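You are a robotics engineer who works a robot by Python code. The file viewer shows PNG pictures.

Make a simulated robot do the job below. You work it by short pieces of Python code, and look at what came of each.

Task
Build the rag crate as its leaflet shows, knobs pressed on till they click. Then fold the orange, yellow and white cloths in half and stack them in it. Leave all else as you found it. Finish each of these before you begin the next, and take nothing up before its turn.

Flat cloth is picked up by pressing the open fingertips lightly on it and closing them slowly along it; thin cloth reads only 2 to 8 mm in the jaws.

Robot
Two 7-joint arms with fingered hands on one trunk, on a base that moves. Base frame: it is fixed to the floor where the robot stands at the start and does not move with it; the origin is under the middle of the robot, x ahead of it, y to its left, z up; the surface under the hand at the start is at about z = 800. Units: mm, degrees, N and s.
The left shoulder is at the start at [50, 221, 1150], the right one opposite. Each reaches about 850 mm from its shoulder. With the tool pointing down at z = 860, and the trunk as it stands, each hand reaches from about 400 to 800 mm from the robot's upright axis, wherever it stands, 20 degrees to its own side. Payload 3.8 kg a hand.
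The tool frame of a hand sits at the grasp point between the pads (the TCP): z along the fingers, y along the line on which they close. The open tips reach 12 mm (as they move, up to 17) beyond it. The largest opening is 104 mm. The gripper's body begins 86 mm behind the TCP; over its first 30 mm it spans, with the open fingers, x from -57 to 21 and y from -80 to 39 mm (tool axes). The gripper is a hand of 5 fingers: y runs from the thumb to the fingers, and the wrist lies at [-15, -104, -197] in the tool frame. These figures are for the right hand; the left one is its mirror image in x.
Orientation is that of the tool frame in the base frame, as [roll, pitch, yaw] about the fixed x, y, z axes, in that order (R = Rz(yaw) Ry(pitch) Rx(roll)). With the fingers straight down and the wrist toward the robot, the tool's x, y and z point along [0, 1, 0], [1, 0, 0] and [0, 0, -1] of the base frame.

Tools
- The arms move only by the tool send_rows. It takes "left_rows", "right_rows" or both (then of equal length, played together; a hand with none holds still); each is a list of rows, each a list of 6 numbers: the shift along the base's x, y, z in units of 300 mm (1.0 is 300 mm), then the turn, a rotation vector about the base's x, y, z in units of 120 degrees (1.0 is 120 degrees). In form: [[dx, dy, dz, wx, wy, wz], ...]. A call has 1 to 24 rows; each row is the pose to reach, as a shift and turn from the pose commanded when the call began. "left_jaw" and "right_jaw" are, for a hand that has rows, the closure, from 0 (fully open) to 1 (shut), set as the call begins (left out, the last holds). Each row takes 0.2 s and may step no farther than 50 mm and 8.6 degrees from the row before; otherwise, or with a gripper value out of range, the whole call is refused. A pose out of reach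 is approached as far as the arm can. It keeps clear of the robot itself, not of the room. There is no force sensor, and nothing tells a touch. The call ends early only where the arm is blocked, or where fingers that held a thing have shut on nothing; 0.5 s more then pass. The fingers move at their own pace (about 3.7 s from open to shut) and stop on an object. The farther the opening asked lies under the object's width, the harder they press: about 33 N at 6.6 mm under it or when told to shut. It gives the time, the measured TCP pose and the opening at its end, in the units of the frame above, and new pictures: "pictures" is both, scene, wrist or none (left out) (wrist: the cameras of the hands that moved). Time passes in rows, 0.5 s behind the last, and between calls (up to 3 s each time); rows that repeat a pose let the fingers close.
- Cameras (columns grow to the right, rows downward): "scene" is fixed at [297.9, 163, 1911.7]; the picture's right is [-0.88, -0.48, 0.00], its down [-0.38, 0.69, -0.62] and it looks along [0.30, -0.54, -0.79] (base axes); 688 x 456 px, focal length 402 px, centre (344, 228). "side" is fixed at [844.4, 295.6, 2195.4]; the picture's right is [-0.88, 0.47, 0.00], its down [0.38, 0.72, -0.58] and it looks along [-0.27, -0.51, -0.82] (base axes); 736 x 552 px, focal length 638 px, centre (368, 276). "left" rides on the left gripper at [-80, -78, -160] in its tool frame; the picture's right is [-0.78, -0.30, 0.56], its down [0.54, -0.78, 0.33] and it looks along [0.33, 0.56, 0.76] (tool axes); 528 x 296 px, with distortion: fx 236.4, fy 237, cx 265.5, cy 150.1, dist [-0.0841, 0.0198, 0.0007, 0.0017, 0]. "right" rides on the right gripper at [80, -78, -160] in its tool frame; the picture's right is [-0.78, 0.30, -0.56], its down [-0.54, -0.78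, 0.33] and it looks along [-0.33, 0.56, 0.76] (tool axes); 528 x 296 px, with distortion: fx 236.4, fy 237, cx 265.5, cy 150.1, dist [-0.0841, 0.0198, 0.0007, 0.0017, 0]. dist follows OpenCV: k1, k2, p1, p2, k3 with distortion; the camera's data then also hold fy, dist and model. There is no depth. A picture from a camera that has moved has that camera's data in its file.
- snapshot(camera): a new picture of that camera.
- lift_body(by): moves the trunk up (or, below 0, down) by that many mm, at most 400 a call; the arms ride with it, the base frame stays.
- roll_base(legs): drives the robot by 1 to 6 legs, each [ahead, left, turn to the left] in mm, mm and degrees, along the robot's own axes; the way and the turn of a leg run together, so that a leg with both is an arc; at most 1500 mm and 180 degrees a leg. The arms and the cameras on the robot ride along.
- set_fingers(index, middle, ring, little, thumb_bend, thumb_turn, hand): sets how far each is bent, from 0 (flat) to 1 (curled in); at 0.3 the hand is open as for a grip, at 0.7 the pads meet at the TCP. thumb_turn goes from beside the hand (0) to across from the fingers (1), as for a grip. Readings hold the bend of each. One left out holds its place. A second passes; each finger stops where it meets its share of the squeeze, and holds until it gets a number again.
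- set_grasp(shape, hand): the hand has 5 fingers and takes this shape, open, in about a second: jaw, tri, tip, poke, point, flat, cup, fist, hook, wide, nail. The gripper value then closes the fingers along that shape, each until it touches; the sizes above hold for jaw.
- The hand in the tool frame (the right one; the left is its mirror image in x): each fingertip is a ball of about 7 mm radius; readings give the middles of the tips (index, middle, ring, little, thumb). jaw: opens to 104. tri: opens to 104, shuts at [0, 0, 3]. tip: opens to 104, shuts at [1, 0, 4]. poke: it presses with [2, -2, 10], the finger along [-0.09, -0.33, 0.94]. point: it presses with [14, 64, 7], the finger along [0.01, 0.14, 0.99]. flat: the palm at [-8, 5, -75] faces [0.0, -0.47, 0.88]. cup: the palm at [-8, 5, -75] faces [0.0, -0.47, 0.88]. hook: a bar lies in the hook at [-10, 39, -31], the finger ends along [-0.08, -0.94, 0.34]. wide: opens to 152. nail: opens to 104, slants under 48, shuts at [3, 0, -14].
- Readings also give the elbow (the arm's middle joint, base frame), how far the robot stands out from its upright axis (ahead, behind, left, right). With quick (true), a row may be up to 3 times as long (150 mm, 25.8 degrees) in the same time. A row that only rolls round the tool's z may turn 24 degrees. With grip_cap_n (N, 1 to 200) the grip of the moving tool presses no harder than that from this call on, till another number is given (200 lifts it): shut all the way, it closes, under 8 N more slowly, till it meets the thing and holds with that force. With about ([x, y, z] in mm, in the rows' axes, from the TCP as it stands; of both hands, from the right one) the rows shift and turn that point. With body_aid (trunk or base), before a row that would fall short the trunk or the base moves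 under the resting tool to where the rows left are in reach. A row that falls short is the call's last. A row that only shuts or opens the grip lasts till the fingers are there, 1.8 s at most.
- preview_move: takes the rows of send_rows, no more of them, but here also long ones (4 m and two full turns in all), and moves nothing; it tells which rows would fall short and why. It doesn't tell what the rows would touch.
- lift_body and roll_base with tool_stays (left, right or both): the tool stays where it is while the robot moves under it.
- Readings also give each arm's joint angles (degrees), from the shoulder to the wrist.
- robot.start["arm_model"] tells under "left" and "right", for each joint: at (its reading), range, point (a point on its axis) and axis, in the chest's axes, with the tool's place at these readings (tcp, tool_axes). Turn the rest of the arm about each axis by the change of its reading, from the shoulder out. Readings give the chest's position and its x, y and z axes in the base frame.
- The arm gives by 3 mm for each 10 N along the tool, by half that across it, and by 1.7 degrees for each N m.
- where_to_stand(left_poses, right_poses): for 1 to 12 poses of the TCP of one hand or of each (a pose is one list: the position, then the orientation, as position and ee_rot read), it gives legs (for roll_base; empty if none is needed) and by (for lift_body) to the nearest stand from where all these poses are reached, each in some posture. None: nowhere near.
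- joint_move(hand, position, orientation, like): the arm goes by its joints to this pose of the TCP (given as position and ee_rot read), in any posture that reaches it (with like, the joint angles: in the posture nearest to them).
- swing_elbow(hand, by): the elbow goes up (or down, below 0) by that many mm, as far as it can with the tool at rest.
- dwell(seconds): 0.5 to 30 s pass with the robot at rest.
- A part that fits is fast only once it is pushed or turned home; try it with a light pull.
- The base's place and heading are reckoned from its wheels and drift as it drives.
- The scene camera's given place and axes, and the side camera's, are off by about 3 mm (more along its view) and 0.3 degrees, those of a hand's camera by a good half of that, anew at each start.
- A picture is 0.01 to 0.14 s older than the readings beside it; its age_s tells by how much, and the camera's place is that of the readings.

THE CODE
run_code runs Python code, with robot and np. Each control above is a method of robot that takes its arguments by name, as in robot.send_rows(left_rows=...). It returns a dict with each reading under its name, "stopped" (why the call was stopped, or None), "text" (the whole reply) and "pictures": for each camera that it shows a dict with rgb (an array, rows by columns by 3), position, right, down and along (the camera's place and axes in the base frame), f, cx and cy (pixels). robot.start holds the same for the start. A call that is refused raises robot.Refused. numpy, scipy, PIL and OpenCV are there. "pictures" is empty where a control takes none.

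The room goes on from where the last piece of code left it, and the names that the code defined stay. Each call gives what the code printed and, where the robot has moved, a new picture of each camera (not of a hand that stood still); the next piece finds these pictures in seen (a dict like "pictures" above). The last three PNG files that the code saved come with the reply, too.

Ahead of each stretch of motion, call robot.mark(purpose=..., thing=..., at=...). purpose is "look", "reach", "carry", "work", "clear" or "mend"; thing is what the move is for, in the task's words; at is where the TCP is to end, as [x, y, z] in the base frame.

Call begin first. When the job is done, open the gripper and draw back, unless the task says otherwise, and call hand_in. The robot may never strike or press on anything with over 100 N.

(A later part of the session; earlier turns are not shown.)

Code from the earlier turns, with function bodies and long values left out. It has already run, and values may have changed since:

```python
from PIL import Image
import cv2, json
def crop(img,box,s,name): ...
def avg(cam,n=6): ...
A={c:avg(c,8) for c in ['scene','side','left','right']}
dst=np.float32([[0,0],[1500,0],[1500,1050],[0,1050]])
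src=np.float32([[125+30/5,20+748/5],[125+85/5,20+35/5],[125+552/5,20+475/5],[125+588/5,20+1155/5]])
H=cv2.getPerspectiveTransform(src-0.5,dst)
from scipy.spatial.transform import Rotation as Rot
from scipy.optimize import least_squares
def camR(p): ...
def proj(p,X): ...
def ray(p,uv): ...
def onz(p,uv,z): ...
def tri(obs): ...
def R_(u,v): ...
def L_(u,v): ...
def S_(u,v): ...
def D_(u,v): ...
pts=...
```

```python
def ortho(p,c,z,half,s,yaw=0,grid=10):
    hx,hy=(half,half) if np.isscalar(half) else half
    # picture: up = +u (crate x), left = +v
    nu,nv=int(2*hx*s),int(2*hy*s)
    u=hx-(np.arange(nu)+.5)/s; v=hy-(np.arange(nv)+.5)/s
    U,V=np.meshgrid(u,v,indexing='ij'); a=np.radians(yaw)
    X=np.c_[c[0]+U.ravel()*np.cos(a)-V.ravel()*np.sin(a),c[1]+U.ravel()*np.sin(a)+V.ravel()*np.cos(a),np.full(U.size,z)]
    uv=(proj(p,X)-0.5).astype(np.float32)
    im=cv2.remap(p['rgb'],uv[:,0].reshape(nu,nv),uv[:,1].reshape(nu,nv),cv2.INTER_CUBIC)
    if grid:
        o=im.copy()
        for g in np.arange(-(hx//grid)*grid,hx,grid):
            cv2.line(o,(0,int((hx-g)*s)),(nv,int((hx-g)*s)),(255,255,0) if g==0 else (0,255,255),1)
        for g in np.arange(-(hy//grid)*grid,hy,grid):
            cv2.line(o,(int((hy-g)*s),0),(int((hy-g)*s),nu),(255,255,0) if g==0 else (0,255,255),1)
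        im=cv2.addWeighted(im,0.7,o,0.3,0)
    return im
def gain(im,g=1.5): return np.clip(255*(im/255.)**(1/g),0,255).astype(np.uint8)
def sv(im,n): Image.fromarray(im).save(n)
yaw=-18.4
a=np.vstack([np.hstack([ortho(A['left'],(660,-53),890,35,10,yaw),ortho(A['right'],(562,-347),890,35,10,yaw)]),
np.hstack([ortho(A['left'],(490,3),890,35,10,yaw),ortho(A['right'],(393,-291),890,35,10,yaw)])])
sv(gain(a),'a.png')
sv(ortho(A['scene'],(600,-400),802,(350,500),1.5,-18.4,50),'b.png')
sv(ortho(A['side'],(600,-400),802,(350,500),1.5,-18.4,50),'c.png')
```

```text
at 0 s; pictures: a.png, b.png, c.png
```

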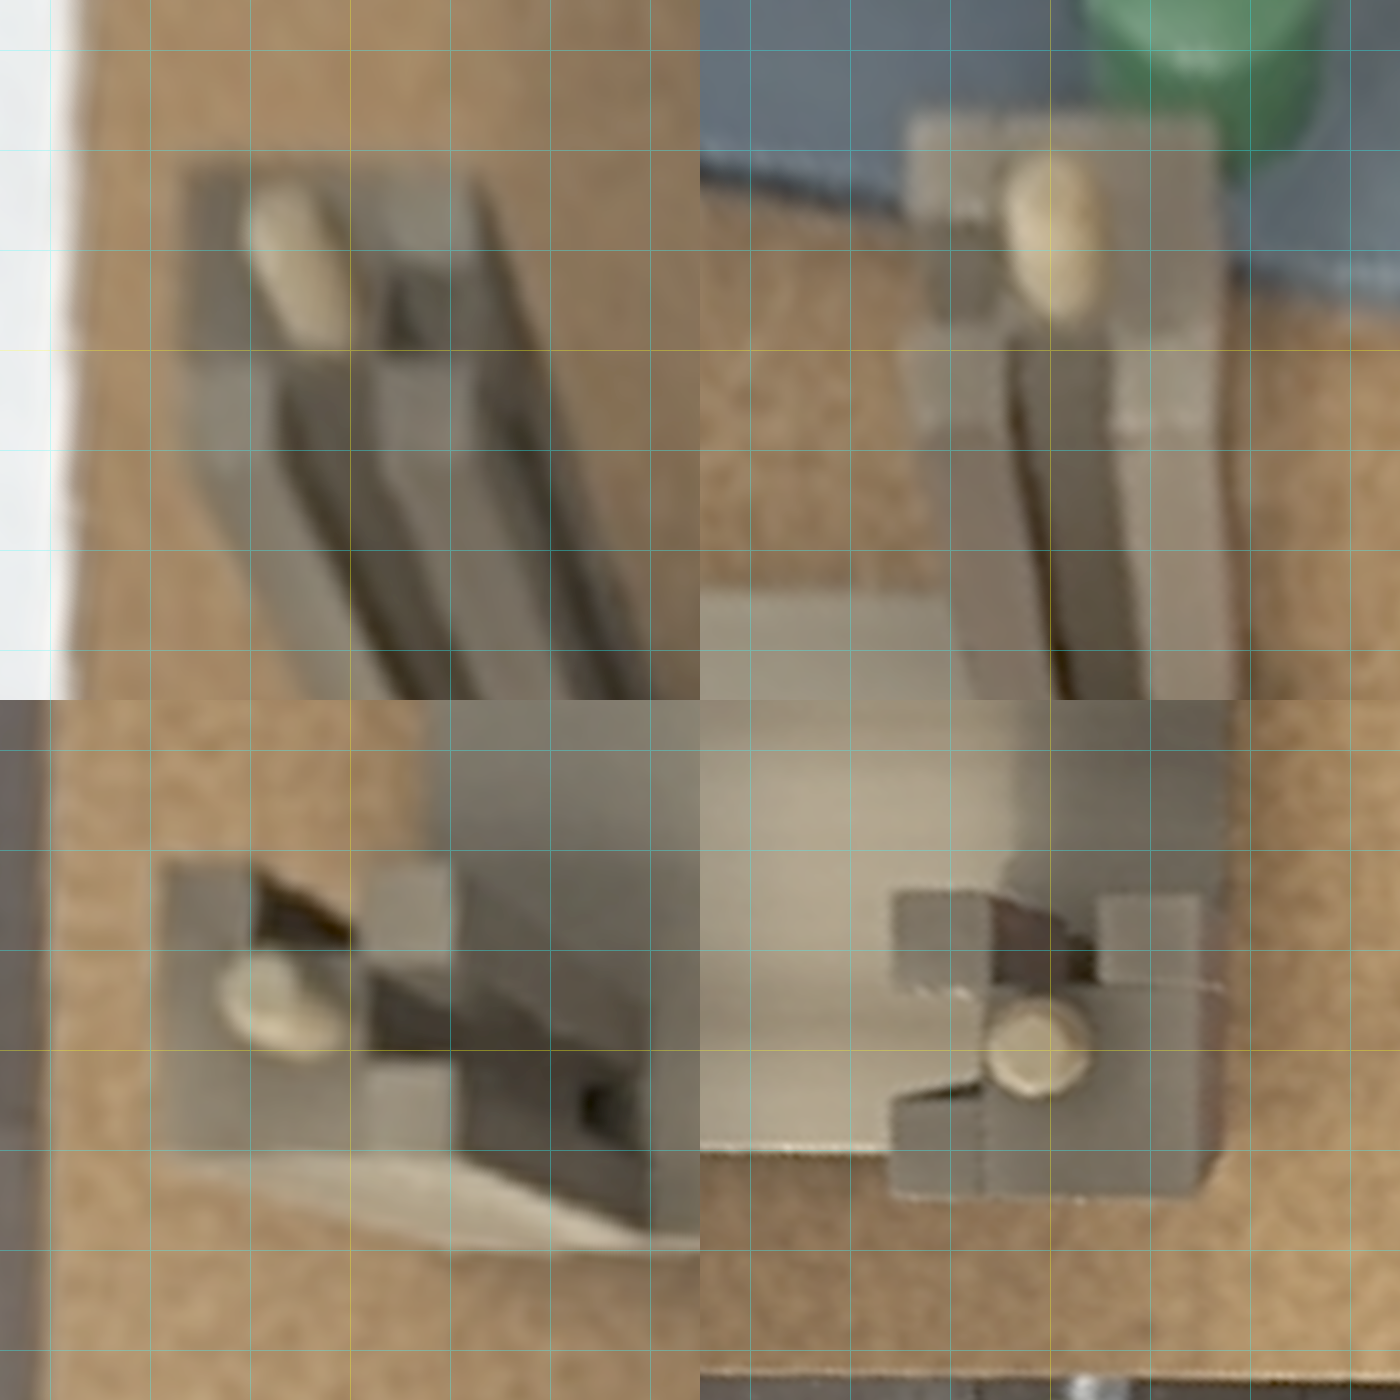

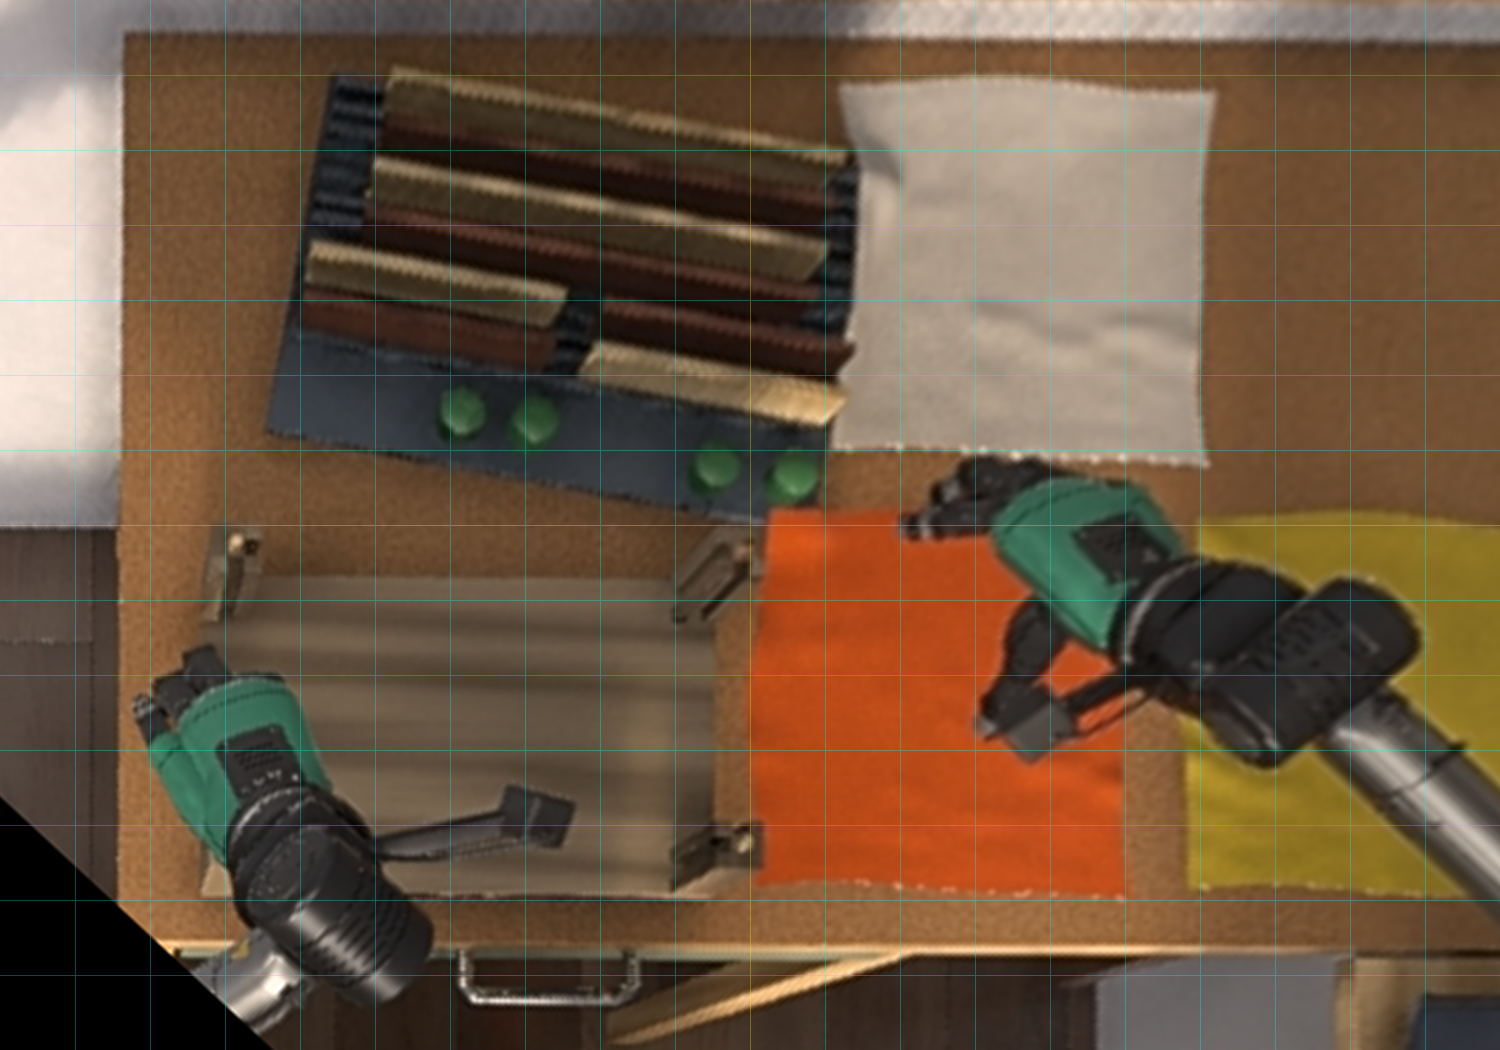

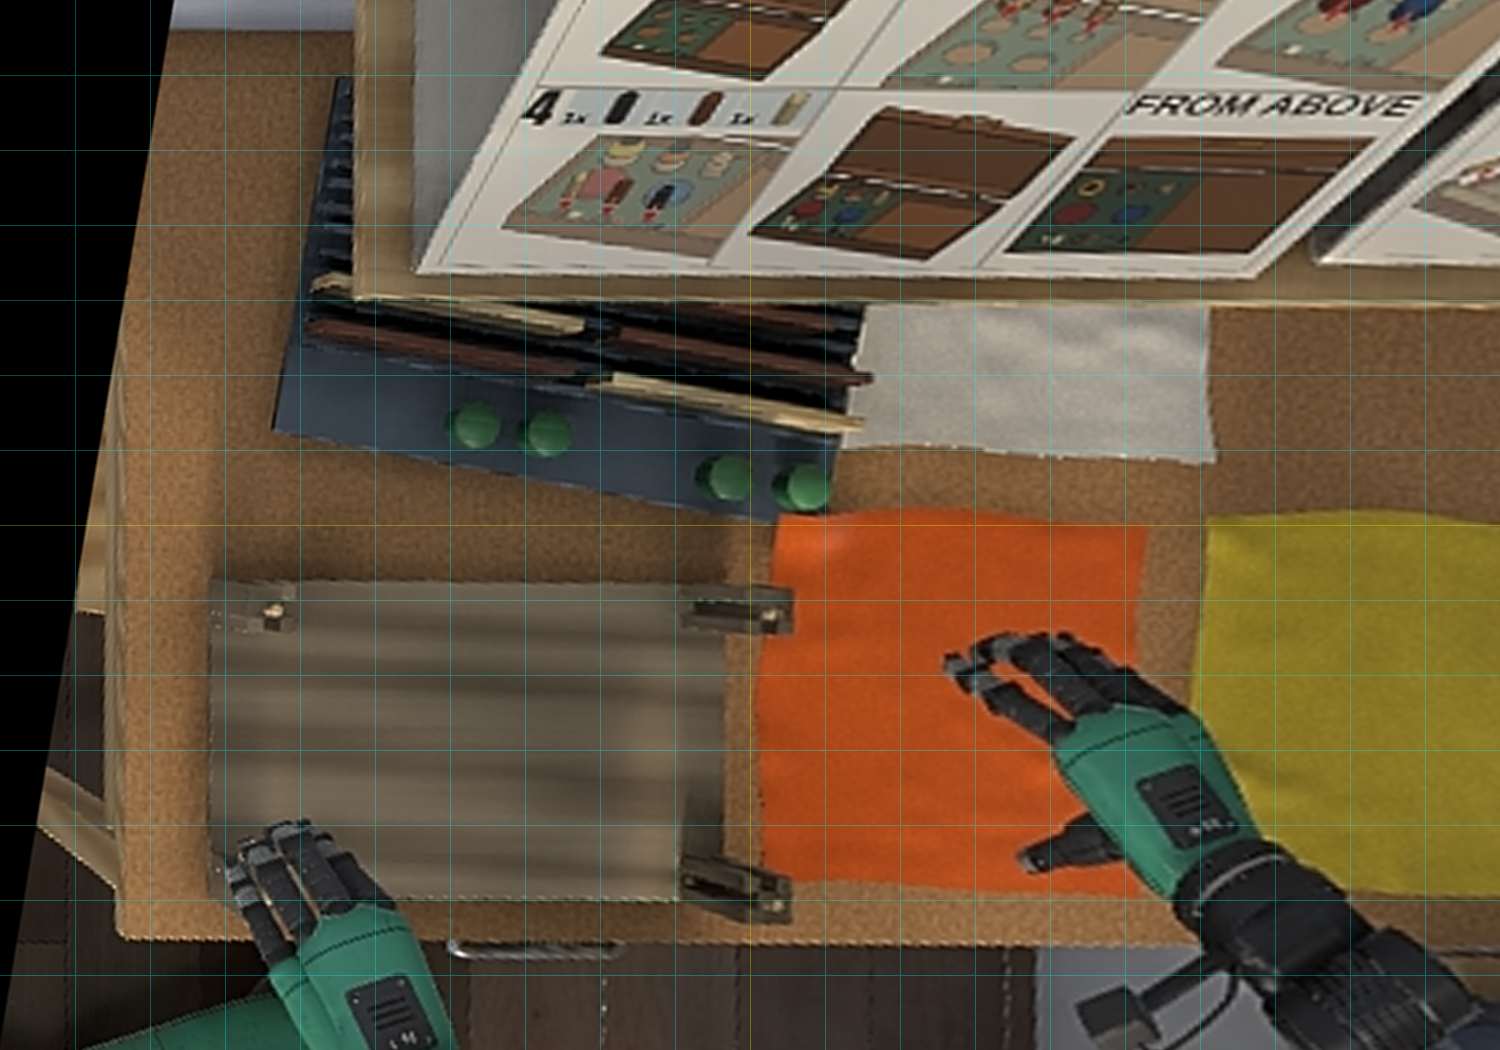

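```python
crop(A['scene']['rgb'],(130,190,260,320),8,'a.png')
crop(gain(A['right']['rgb']),(190,0,330,160),9,'b.png')
crop(A['side']['rgb'],(120,400,330,552),6,'c.png')
```

```text
at 0 s; pictures: a.png, b.png, c.png
```

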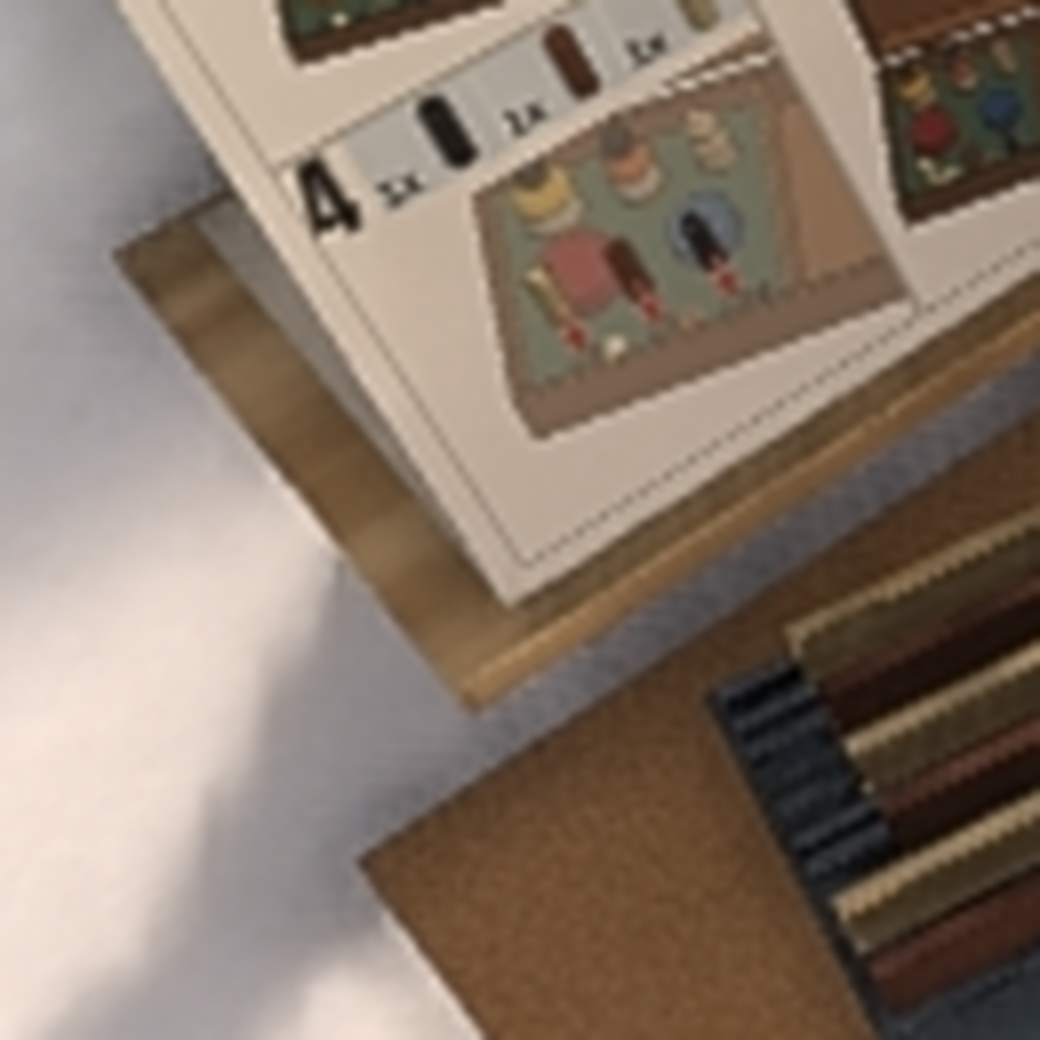

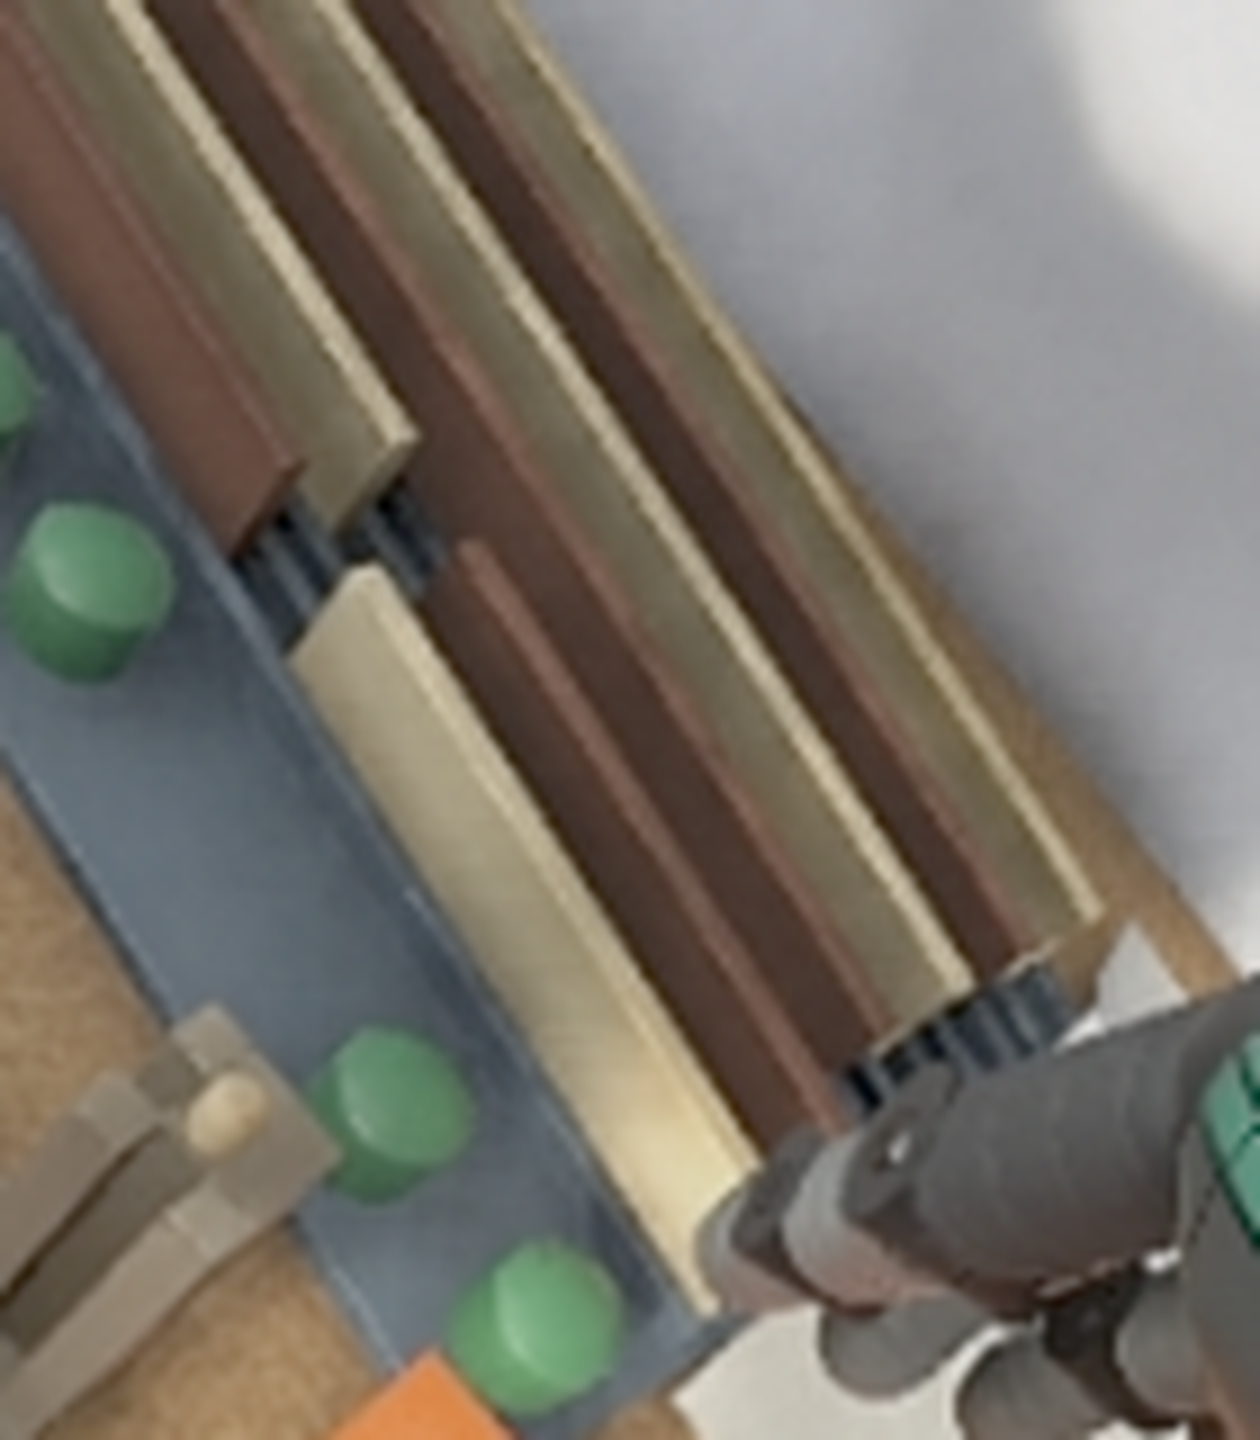

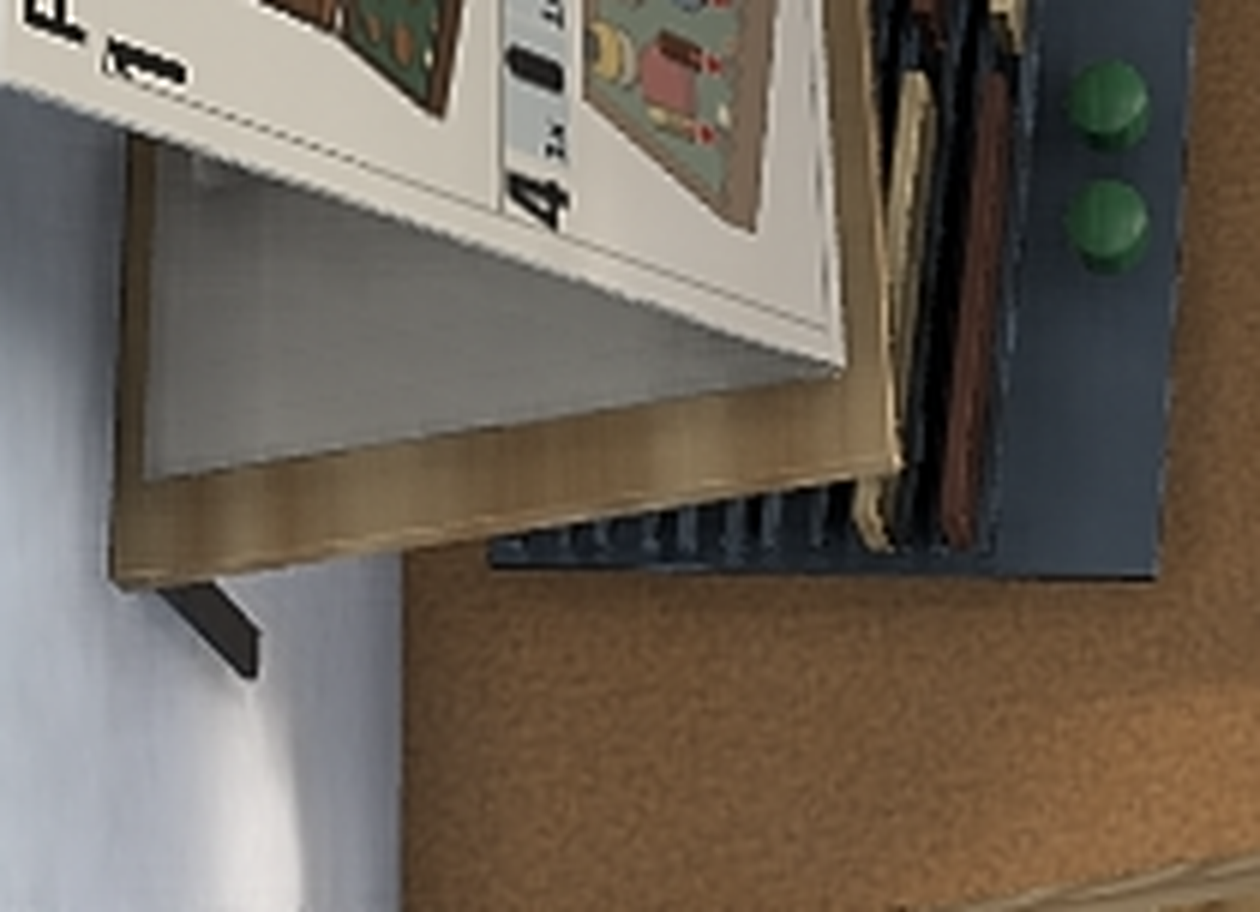

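```python
def rz(a): 
    a=np.radians(a); return np.array([[np.cos(a),-np.sin(a),0],[np.sin(a),np.cos(a),0],[0,0,1]])
def opix(p,c,z,half,s,yaw,col,row):
    hx,hy=(half,half) if np.isscalar(half) else half
    X=np.array([c[0],c[1],z])+rz(yaw)@np.array([hx-row/s,hy-col/s,0]); return proj(p,X)[0]
def adj(p,d):
    q=dict(p); R=Rot.from_rotvec(np.radians(d[3:6])).as_matrix()
    q['position']=p['position']+d[:3]
    for k in ['right','down','along']: q[k]=R@p[k]
    return q
obs=[] # (cam, name, uv, sigma)
def postobs(cam,c,su,sv_,cs):
    for (du,dv),(col,row) in zip([(1,1),(1,-1),(-1,-1),(-1,1)],cs):
        obs.append((cam,('top',su,sv_,du,dv),opix(A[cam],c,890,35,10,-18.4,col,row),0.4))
postobs('left',(660,-53),1,1,[(185,167),(475,167),(475,460),(185,460)])
postobs('right',(562,-347),1,-1,[(207,115),(515,118),(515,428),(210,428)])
postobs('left',(490,3),-1,1,[(163,162),(458,162),(458,452),(163,452)])
postobs('right',(393,-291),-1,-1,[(192,190),(500,195),(498,496),(192,496)])
nm={id(A[k]):k for k in A}
def add(name,l,s=0.5):
    for p,uv in l: obs.append((nm[id(p)],name,uv,s))
add(('peg',1,-1),pts['pegFR']);add(('peg',-1,-1),pts['pegNR']);add(('peg',1,1),pts['pegFL'])
add(('peg',-1,1),[L_(257,1050)])
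add(('bot',1,-1,-1,1),[R_(825,742),S_(966,658),D_(812,268)],0.7)
add(('bot',1,1,-1,-1),[L_(333,597)],0.7)
add(('bot',-1,1,-1,-1),[L_(430,1134)],0.7)
add(('bot',-1,-1,-1,1),[S_(1270,958),D_(1190,222)],0.7)
add(('tab',1,1,1,1),[D_(857,940)],0.7)
add(('tab',-1,1,-1,1),[D_(1335,862)],0.7)
free={k:v for k,v in pts.items() if not k.startswith('peg')}
free['shelf']=[(A['scene'],np.array([130+462/8,190+688/8])),(A['side'],np.array([120+898/6,400+465/6]))]
free['shelfb']=[(A['scene'],np.array([130+114/8,190+252/8])),(A['side'],np.array([120+110/6,400+578/6]))]
free['leaf']=[(A['scene'],np.array([130+508/8,190+606/8])),(A['side'],np.array([120+843/6,400+372/6]))]
free['leafR1']=[(A['scene'],np.array([290+42/6,345/6])),(A['side'],np.array([125+30/5,20+748/5]))]
free['leafR2']=[(A['scene'],np.array([290+740/6,35/6])),(A['side'],np.array([125+85/5,20+35/5]))]
free['rackFL']=[S_(58,433),(A['side'],np.array([120+490/6,400+566/6]))]
free['tabNL']=[L_(190,1267),D_(1437,985)]
free['tabFL']=[L_(72,37),(A['scene'],np.array([130+357/8,190+860/8]))]
fk=list(free)
for k in fk: add(k,free[k],0.7)
cams=['scene','side','left','right']
def cpt(q,n):
    cx,cy,yw,hu,hv,zt,zb,zp,z0,h=q
    if n[0]=='peg': l=[n[1]*hu,n[2]*hv,zp]
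    else: l=[n[1]*hu+n[3]*h,n[2]*hv+n[4]*h,{'top':zt,'bot':zb,'tab':z0}[n[0]]]
    return np.array([cx,cy,0])+rz(yw)@np.array(l)
x0=np.r_[np.zeros(24),[527,-172,-18.4,90,155,890,810,904,800,15],np.concatenate([tri(free[k])[0] for k in fk])]
def res(x):
    C={c:adj(A[c],x[6*i:6*i+6]) for i,c in enumerate(cams)}; q=x[24:34]; F=x[34:].reshape(-1,3)
    r=[]
    for c,n,uv,s in obs:
        X=F[fk.index(n)] if isinstance(n,str) else cpt(q,n)
        r+=list((proj(C[c],X)[0]-uv)/s)
    r+=list(x[:24]/np.array([3,3,4,.3,.3,.3]*2+[3,3,3,.3,.3,.3]*2))
    r+=[(q[8]-800)/5,(F[fk.index('tabNL')][2]-q[8])/1,(F[fk.index('tabFL')][2]-q[8])/1]
    return np.array(r)
sol=least_squares(res,x0); x=sol.x
np.set_printoptions(precision=2)
print(np.sqrt(np.mean(sol.fun**2))); print(x[:24].reshape(4,6)); print(x[24:34])
C0={c:adj(A[c],x[6*i:6*i+6]) for i,c in enumerate(cams)}; camadj={c:x[6*i:6*i+6] for i,c in enumerate(cams)}
np.set_printoptions(precision=1)
Q0=x[24:34]; FP=dict(zip(fk,x[34:].reshape(-1,3)))
for k in fk: print(k,FP[k],rz(-Q0[2])@FP[k], rz(29)@FP[k])
```

```text
0.7396233251863934
[[ 1.32 -0.14 -1.12 -0.09  0.02  0.07]
 [ 1.1  -0.76  1.15  0.15 -0.06 -0.02]
 [-2.85 -0.05  4.05 -0.05 -0.23  0.03]
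 [ 0.44  0.94 -4.2   0.65  0.03  0.09]]
[ 528.03 -170.1   -18.8    89.29  154.6   895.07  814.14  903.09  800.38   14.63]
k1 [ 723.4 -235.3  828.3] [760.6  10.4 828.3] [746.8 144.9 828.3]
k2 [ 703.6 -278.4  828.7] [755.8 -36.8 828.7] [750.4  97.6 828.7]
k3 [ 638.9 -381.8  827.5] [ 727.8 -155.5  827.5] [743.8 -24.2 827.5]
k4 [ 616.9 -427.7  826.7] [ 721.8 -206.1  826.7] [746.9 -75.  826.7]
rackNL [ 762.  -114.4  804.6] [758.2 137.2 804.6] [721.9 269.3 804.6]
lightS R, left top [ 728.6 -320.5  848. ] [793.  -68.6 848. ] [792.6  73.  848. ]
darkS L right top [ 739.  -297.6  848.3] [795.5 -43.6 848.3] [790.7  98.  848.3]
lightS L right top [ 766.8 -311.9  849. ] [826.4 -48.1 849. ] [821.9  99.  849. ]
darkS R left top [ 753.4 -334.4  847.3] [821.  -73.7 847.3] [821.   72.8 847.3]
darkS L left top [ 817.9 -154.8  849.3] [824.2 117.  849.3] [790.4 261.1 849.3]
lightS L left top [ 846.3 -169.9  846.7] [855.9 111.9 846.7] [822.6 261.7 846.7]
lightS R right top [ 647.7 -463.6  845.5] [ 762.6 -230.2  845.5] [791.3 -91.5 845.5]
darkS R right top [ 674.9 -474.8  850.6] [ 791.9 -232.   850.6] [820.4 -88.1 850.6]
darkL1 right top [ 715.8 -464.6  849.4] [ 827.3 -209.2  849.4] [851.3 -59.3 849.4]
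lightL1 right top [ 740.8 -478.8  849.4] [ 855.6 -214.5  849.4] [880.1 -59.6 849.4]
lightL2 right top [ 794.2 -509.9  847.6] [ 916.1 -226.8  847.6] [941.8 -60.9 847.6]
orange FL [ 603.9 -413.1  810.7] [ 704.8 -196.4  810.7] [728.5 -68.5 810.7]
orange NL [ 373.  -328.3  807.9] [ 458.9 -190.6  807.9] [ 485.4 -106.3  807.9]
shelf [ 832.7  -80.4 1133.7] [ 814.2  192.2 1133.7] [ 767.3  333.4 1133.7]
shelfb [1034.1 -149.5 1137. ] [1027.1  191.7 1137. ] [ 977.   370.6 1137. ]
leaf [ 836.1 -107.7 1140.7] [ 826.2  167.5 1140.7] [ 783.4  311.2 1140.7]
leafR1 [ 840.3 -586.9 1403.2] [ 984.6 -284.8 1403.2] [1019.5 -105.9 1403.2]
leafR2 [ 704.7 -982.8 1402.9] [ 983.8 -703.2 1402.9] [1092.8 -517.9 1402.9]
rackFL [ 971.9 -230.1  804.9] [994.2  95.4 804.9] [961.6 269.9 804.9]
tabNL [472.3  85.8 800.2] [419.5 233.4 800.2] [371.5 304.  800.2]
tabFL [1044.1 -109.8  800.3] [1023.8  232.6  800.3] [966.4 410.2 800.3]
at 0 s; pictures: none, as the robot has not moved
```

```python
TY=-18.8
def T(u,v,z): return rz(TY)@np.array([u,v,z])
def K(a,b,z): return rz(-29)@np.array([a,b,z])
def pose(p,yaw): return [float(p[0]),float(p[1]),float(p[2]),180,0,90+yaw]
print(rz(-TY)@np.array([Q0[0],Q0[1],0]))
cu,cv=(rz(-TY)@np.array([Q0[0],Q0[1],0]))[:2]
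far=pose(K(941,88,836),-29); nearL=pose(T(cu-90,cv,845),TY); farL=pose(T(cu+90,cv,930),TY)
rs=pose(T(cu,cv-155,845),TY+90); ls=pose(T(cu,cv+155,845),TY-90)
for nme,kw in [('r far',dict(right_poses=[far])),('r far+near',dict(right_poses=[far,nearL,farL])),('l far+near',dict(left_poses=[far,nearL,farL])),
  ('all',dict(right_poses=[far,nearL,farL,rs,pose(K(821,-8,836),-29)],left_poses=[ls,pose(K(821,180,836),-29)])),
  ('shorts',dict(right_poses=[rs,pose(K(821,-8,836),-29)],left_poses=[ls,pose(K(821,180,836),-29)])),
  ('dl1',dict(right_poses=[pose(K(851,88,836),-29),nearL,farL]))]:
    try:
        r=robot.where_to_stand(**kw); print(nme,r.get('text'))
    except Exception as e: print(nme,e)
crop(gain(A['side']['rgb']),(400,180,736,552),3.5,'a.png')
crop(gain(A['scene']['rgb']),(330,200,688,456),4,'b.png')
```

```text
[554.7   9.1   0. ]
r far legs: [[150.0, -75.0, 0.0]]
by: -200.0
r far+near legs: [[75.0, -225.0, 0.0], [0.0, 0.0, 30.0]]
by: -100.0
l far+near legs: [[0.0, -300.0, 0.0], [0.0, 0.0, -60.0]]
by: -200.0
all legs: [[150.0, -150.0, 0.0]]
by: 0.0
shorts legs: [[150.0, -150.0, 0.0], [0.0, 0.0, -15.0]]
by: -100.0
dl1 legs: [[150.0, -150.0, 0.0]]
by: 0.0
at 0 s; pictures: scene, side, a.png, b.png
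```

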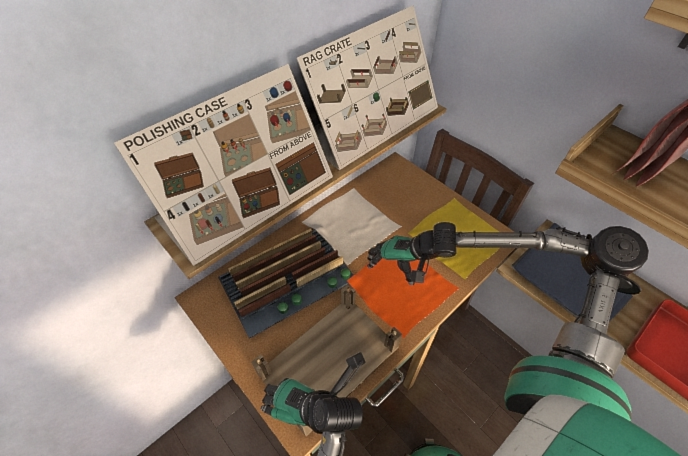

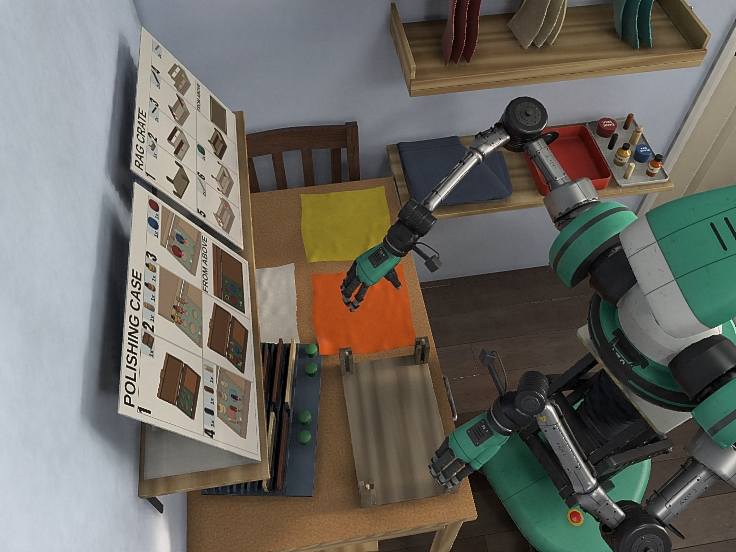

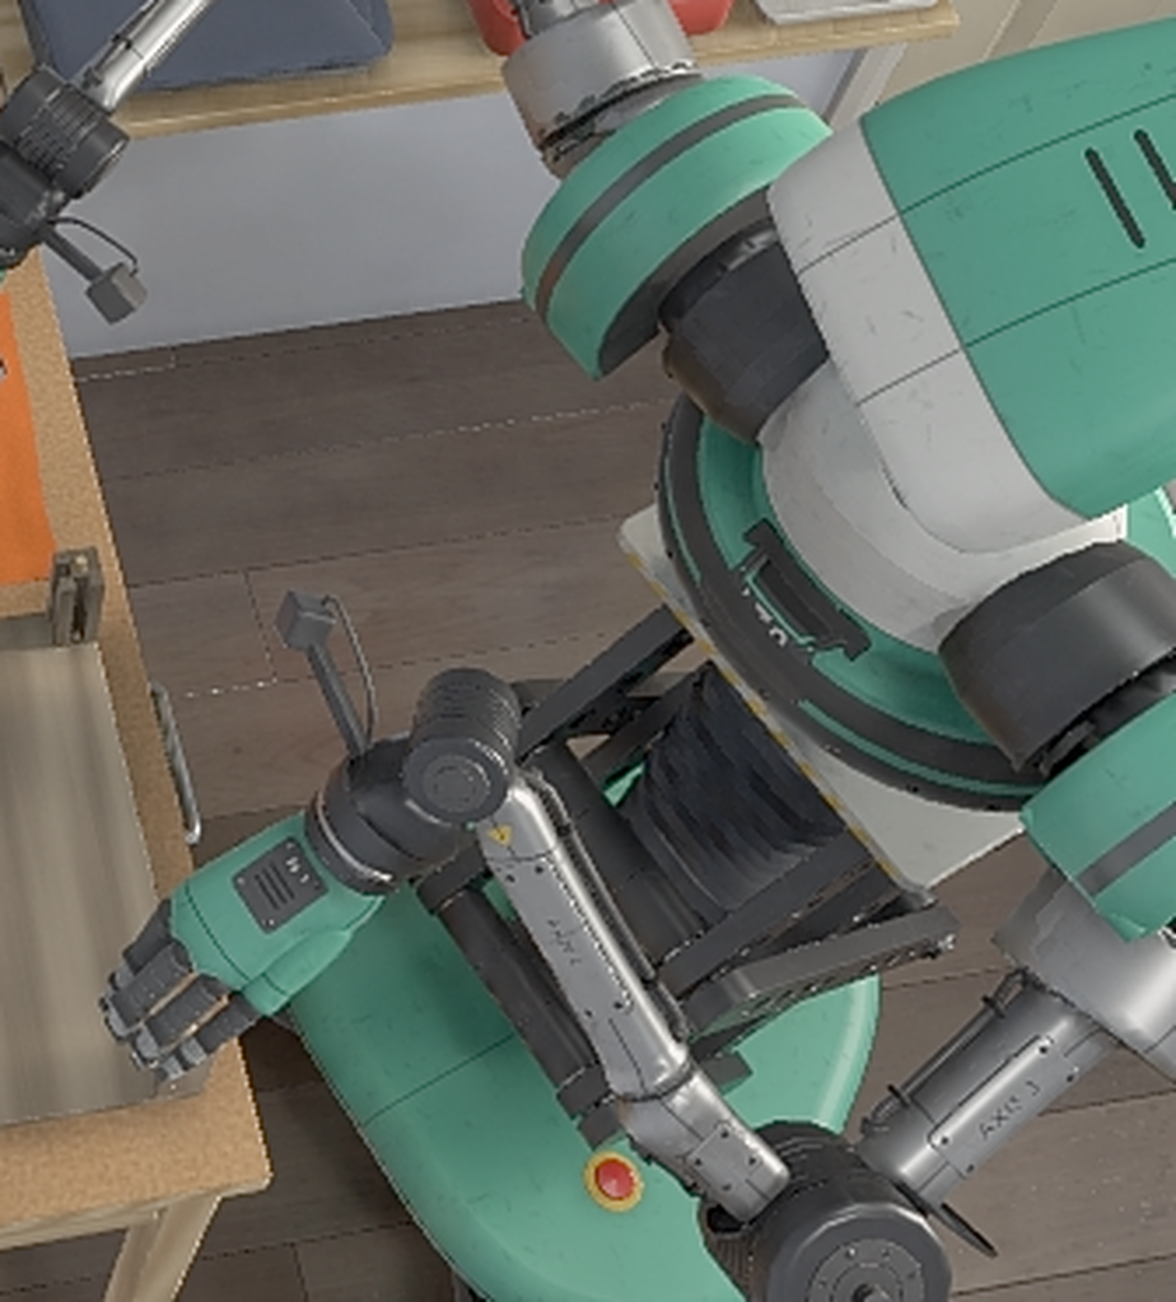

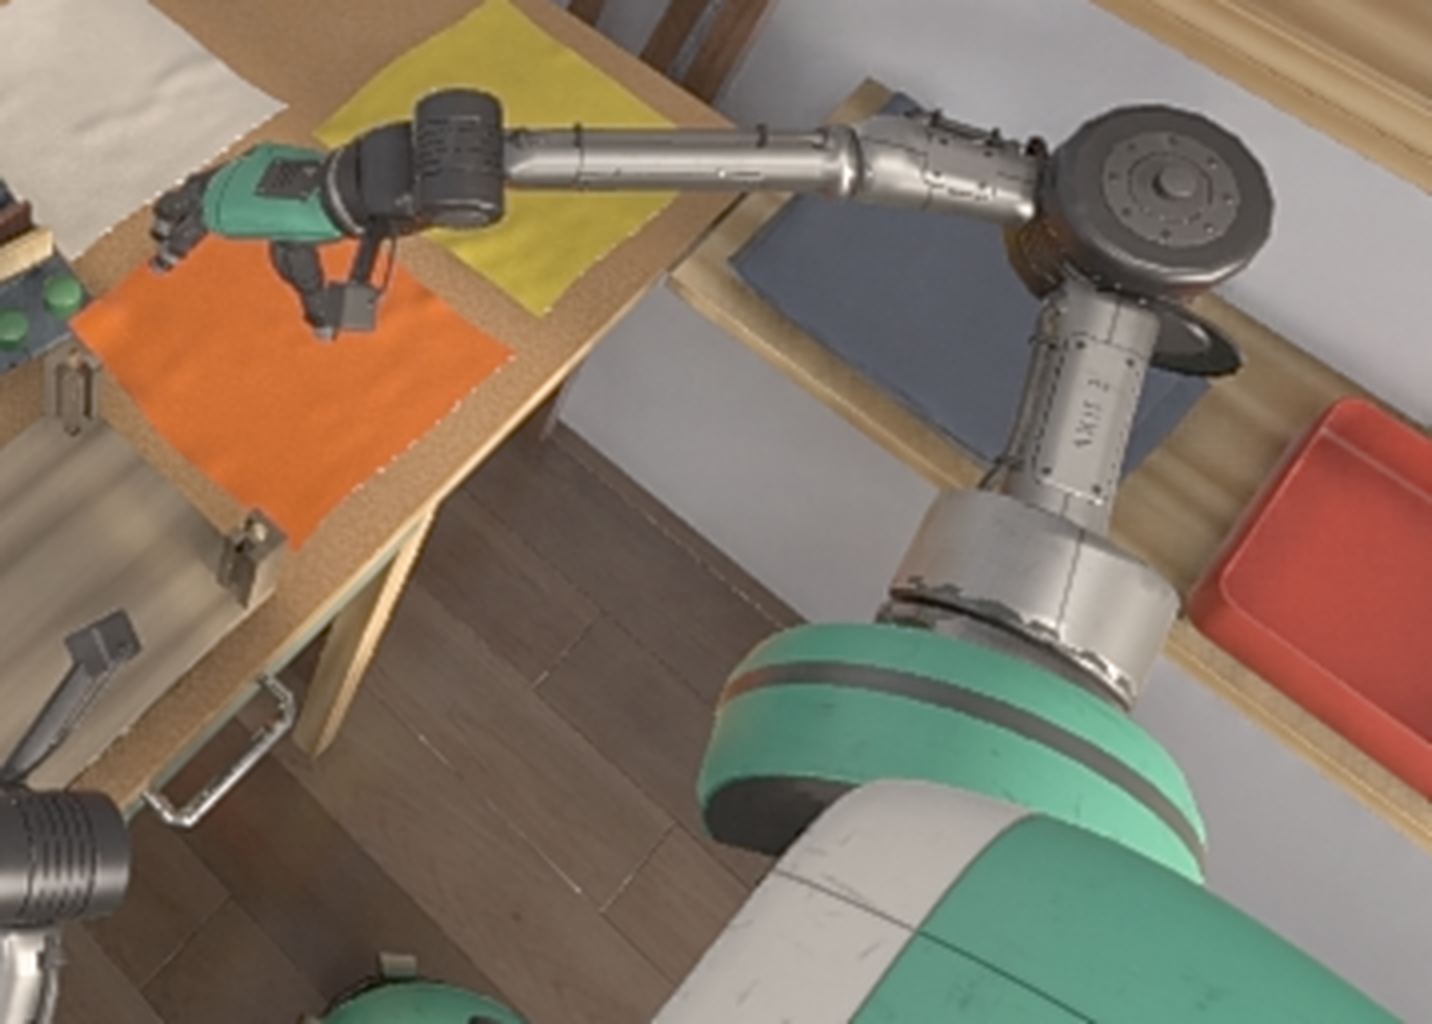

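```python
S=C0['scene'];D=C0['side']
def tt(X): return rz(-TY)@np.array(X)
for z in [700,750,800,850,900]:
    print(z,onz(D,(577,331),z),onz(D,(663,434),z))
print('base front',[onz(D,(400+u/3.5,180+v/3.5),200) for u,v in [(300,1030),(370,1130),(450,1240),(520,1300),(875,1000),(850,1130)]])
print('base scene',[onz(S,(330+u/4,200+v/4),z) for u,v,z in [(400,960,100),(400,985,200),(320,1015,200),(500,1015,200)]])
print('leg foot',tt(onz(S,(330+318/4,200+758/4),0)),tt(onz(S,(330+292/4,200+735/4),0)))
print('chair foot',tt(onz(S,(330+545/4,200+440/4),0)))
X,f=tri([(S,np.array([330+185/4,200+822/4])),(D,np.array([400+195/3.5,180+835/3.5]))]);print('handle',tt(X),f)
X,f=tri([(S,np.array([330+288/4,200+712/4])),(D,np.array([400+165/3.5,180+700/3.5]))]);print('handle',tt(X),f)
X,f=tri([(S,np.array([330+668/4,200+275/4])),(D,np.array([388,146.]))]);print('side shelf?',tt(X),f)
X,f=tri([(S,np.array([330+668/4,200+275/4])),(D,np.array([412,214.]))]);print('side shelf?',tt(X),f)
X,f=tri([(S,np.array([555,173.])),(D,np.array([411,92.]))]);print('upper shelf?',tt(X),f)
for z in (700,600,500): print('legL',tt(onz(D,(400+215/3.5,180+1205/3.5),z)),tt(onz(D,(400+175/3.5,180+1300/3.5),z)))
print('table right',tt(onz(S,(398,152),800)),tt(onz(D,(389,179),800)),tt(onz(S,(523,242),800)))
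AM=robot.start['arm_model']
def fkin(h,q):
    m=AM[h]; R=np.eye(3); t=np.zeros(3); P=[]
    for i in range(7):
        p=np.array(m['point'][i]); a=np.array(m['axis'][i]); a=a/np.linalg.norm(a)
        P.append(R@p+t)
        Ri=Rot.from_rotvec(a*np.radians(q[i]-m['at'][i])).as_matrix()
        t=R@(p-Ri@p)+t; R=R@Ri
    return R@np.array(m['tcp'])+t, R@np.array(m['tool_axes']).T, np.array(P)
print(fkin('right',AM['right']['at']))
print({k:v for k,v in robot.start.items() if k not in('pictures','arm_model','text')})
```

```text
700 [ -61.6 -209.9  700. ] [-63.4 119.1 700. ]
750 [ -31.3 -193.   750. ] [-33. 125. 750.]
800 [  -1.  -176.2  800. ] [ -2.6 130.9 800. ]
850 [  29.3 -159.3  850. ] [ 27.7 136.7 850. ]
900 [  59.6 -142.4  900. ] [ 58.1 142.6 900. ]
base front [array([ 217.6, -100. ,  200. ]), array([212.8,   1.9, 200. ]), array([205.5, 109.3, 200. ]), array([182.1, 175.8, 200. ]), array([-257.2,  120.5,  200. ]), array([-158.3,  198.2,  200. ])]
base scene [array([ 151.9, -295.3,  100. ]), array([ 152.2, -250. ,  200. ]), array([ 208.8, -190.2,  200. ]), array([  60.8, -271.7,  200. ])]
leg foot [ 438.3 -348.5    0. ] [ 475.9 -345.5    0. ]
chair foot [ 507.8 -866.1    0. ]
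handle [394.7 -23.  710.6] [-0.1  0.3 -0.2 -0.3]
handle [ 394.9 -125.7  721.7] [-0.7  1.5 -0.7 -1.2]
side shelf? [ 432.  -688.3  872.1] [ 19.5 -32.5   5.9  33.1]
side shelf? [ 405.5 -550.7  865.8] [ 1.1 -2.   0.5  2. ]
upper shelf? [ 413.1 -630.6 1213. ] [ 1.5 -2.3  0.1  2.7]
legL [438.9 220.8 700. ] [477.6 272.6 700. ]
legL [421.1 198.7 600. ] [462.4 254.  600. ]
legL [403.3 176.6 500. ] [447.1 235.4 500. ]
table right [1018.1 -770.2  800. ] [ 431.5 -758.8  800. ] [ 417.1 -748.8  800. ]
(array([ 472.3, -396.6,  -91.4]), array([[ 0. ,  1. ,  0.1],
       [ 1. , -0. , -0. ],
       [-0. ,  0.1, -1. ]]), array([[  39.7, -152. ,    0.2],
       [  39.7, -221. ,    0.3],
       [  26.3, -303.2,   27.4],
       [  24.2, -498.6,   94.3],
       [ 132.6, -487.9,   99.4],
       [ 341.3, -410.1,   89.4],
       [ 380.2, -410.4,   50.5]]))
{'stopped': None, 'time': 0.0, 'left_position': [493.9, 6.2, 1008.5], 'left_ee_rot': [-179.7, 0.0, 90.1], 'left_gripper_width': 103.6, 'left_shape': 'jaw', 'left_bend': [0.3, 0.3, 0.3, 0.3, 0.3, 0.97], 'left_fingertips': [[-5.9, 58.3, 2.7], [11.7, 59.0, 4.2], [27.9, 60.2, -0.3], [43.2, 57.3, -19.3], [0.1, -59.3, 2.3]], 'left_joint angles': [65.8, 14.5, -48.4, 111.5, 27.4, -113.0, 56.3], 'left_elbow': [303.9, 272.8, 1013.0], 'right_position': [465.7, -396.9, 998.4], 'right_ee_rot': [179.9, 0.3, 89.8], 'right_gripper_width': 103.6, 'right_shape': 'jaw', 'right_bend': [0.3, 0.3, 0.3, 0.3, 0.3, 0.97], 'right_fingertips': [[6.1, 59.3, 2.8], [-11.0, 59.1, 3.9], [-27.9, 59.6, -0.3], [-42.8, 57.3, -19.2], [-0.2, -59.1, 1.1]], 'right_joint angles': [26.3, 110.2, -20.5, 119.0, 88.7, -46.3, 29.3], 'right_elbow': [47.0, -499.0, 1244.8], 'trunk travel left (down, up)': [-227.0, 229.0], 'robot x, y, heading': [-1.7, 0.5, 0.1], 'stands out': [570.0, 320.0, 340.0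, 570.0], 'chest position': [10.4, -0.1, 1155.0], 'chest axes': [[0.9904, 0.0, -0.1382], [0.0, 1.0, 0.0001], [0.1382, -0.0001, 0.9904]]}
at 0 s; pictures: none, as the robot has not moved
```

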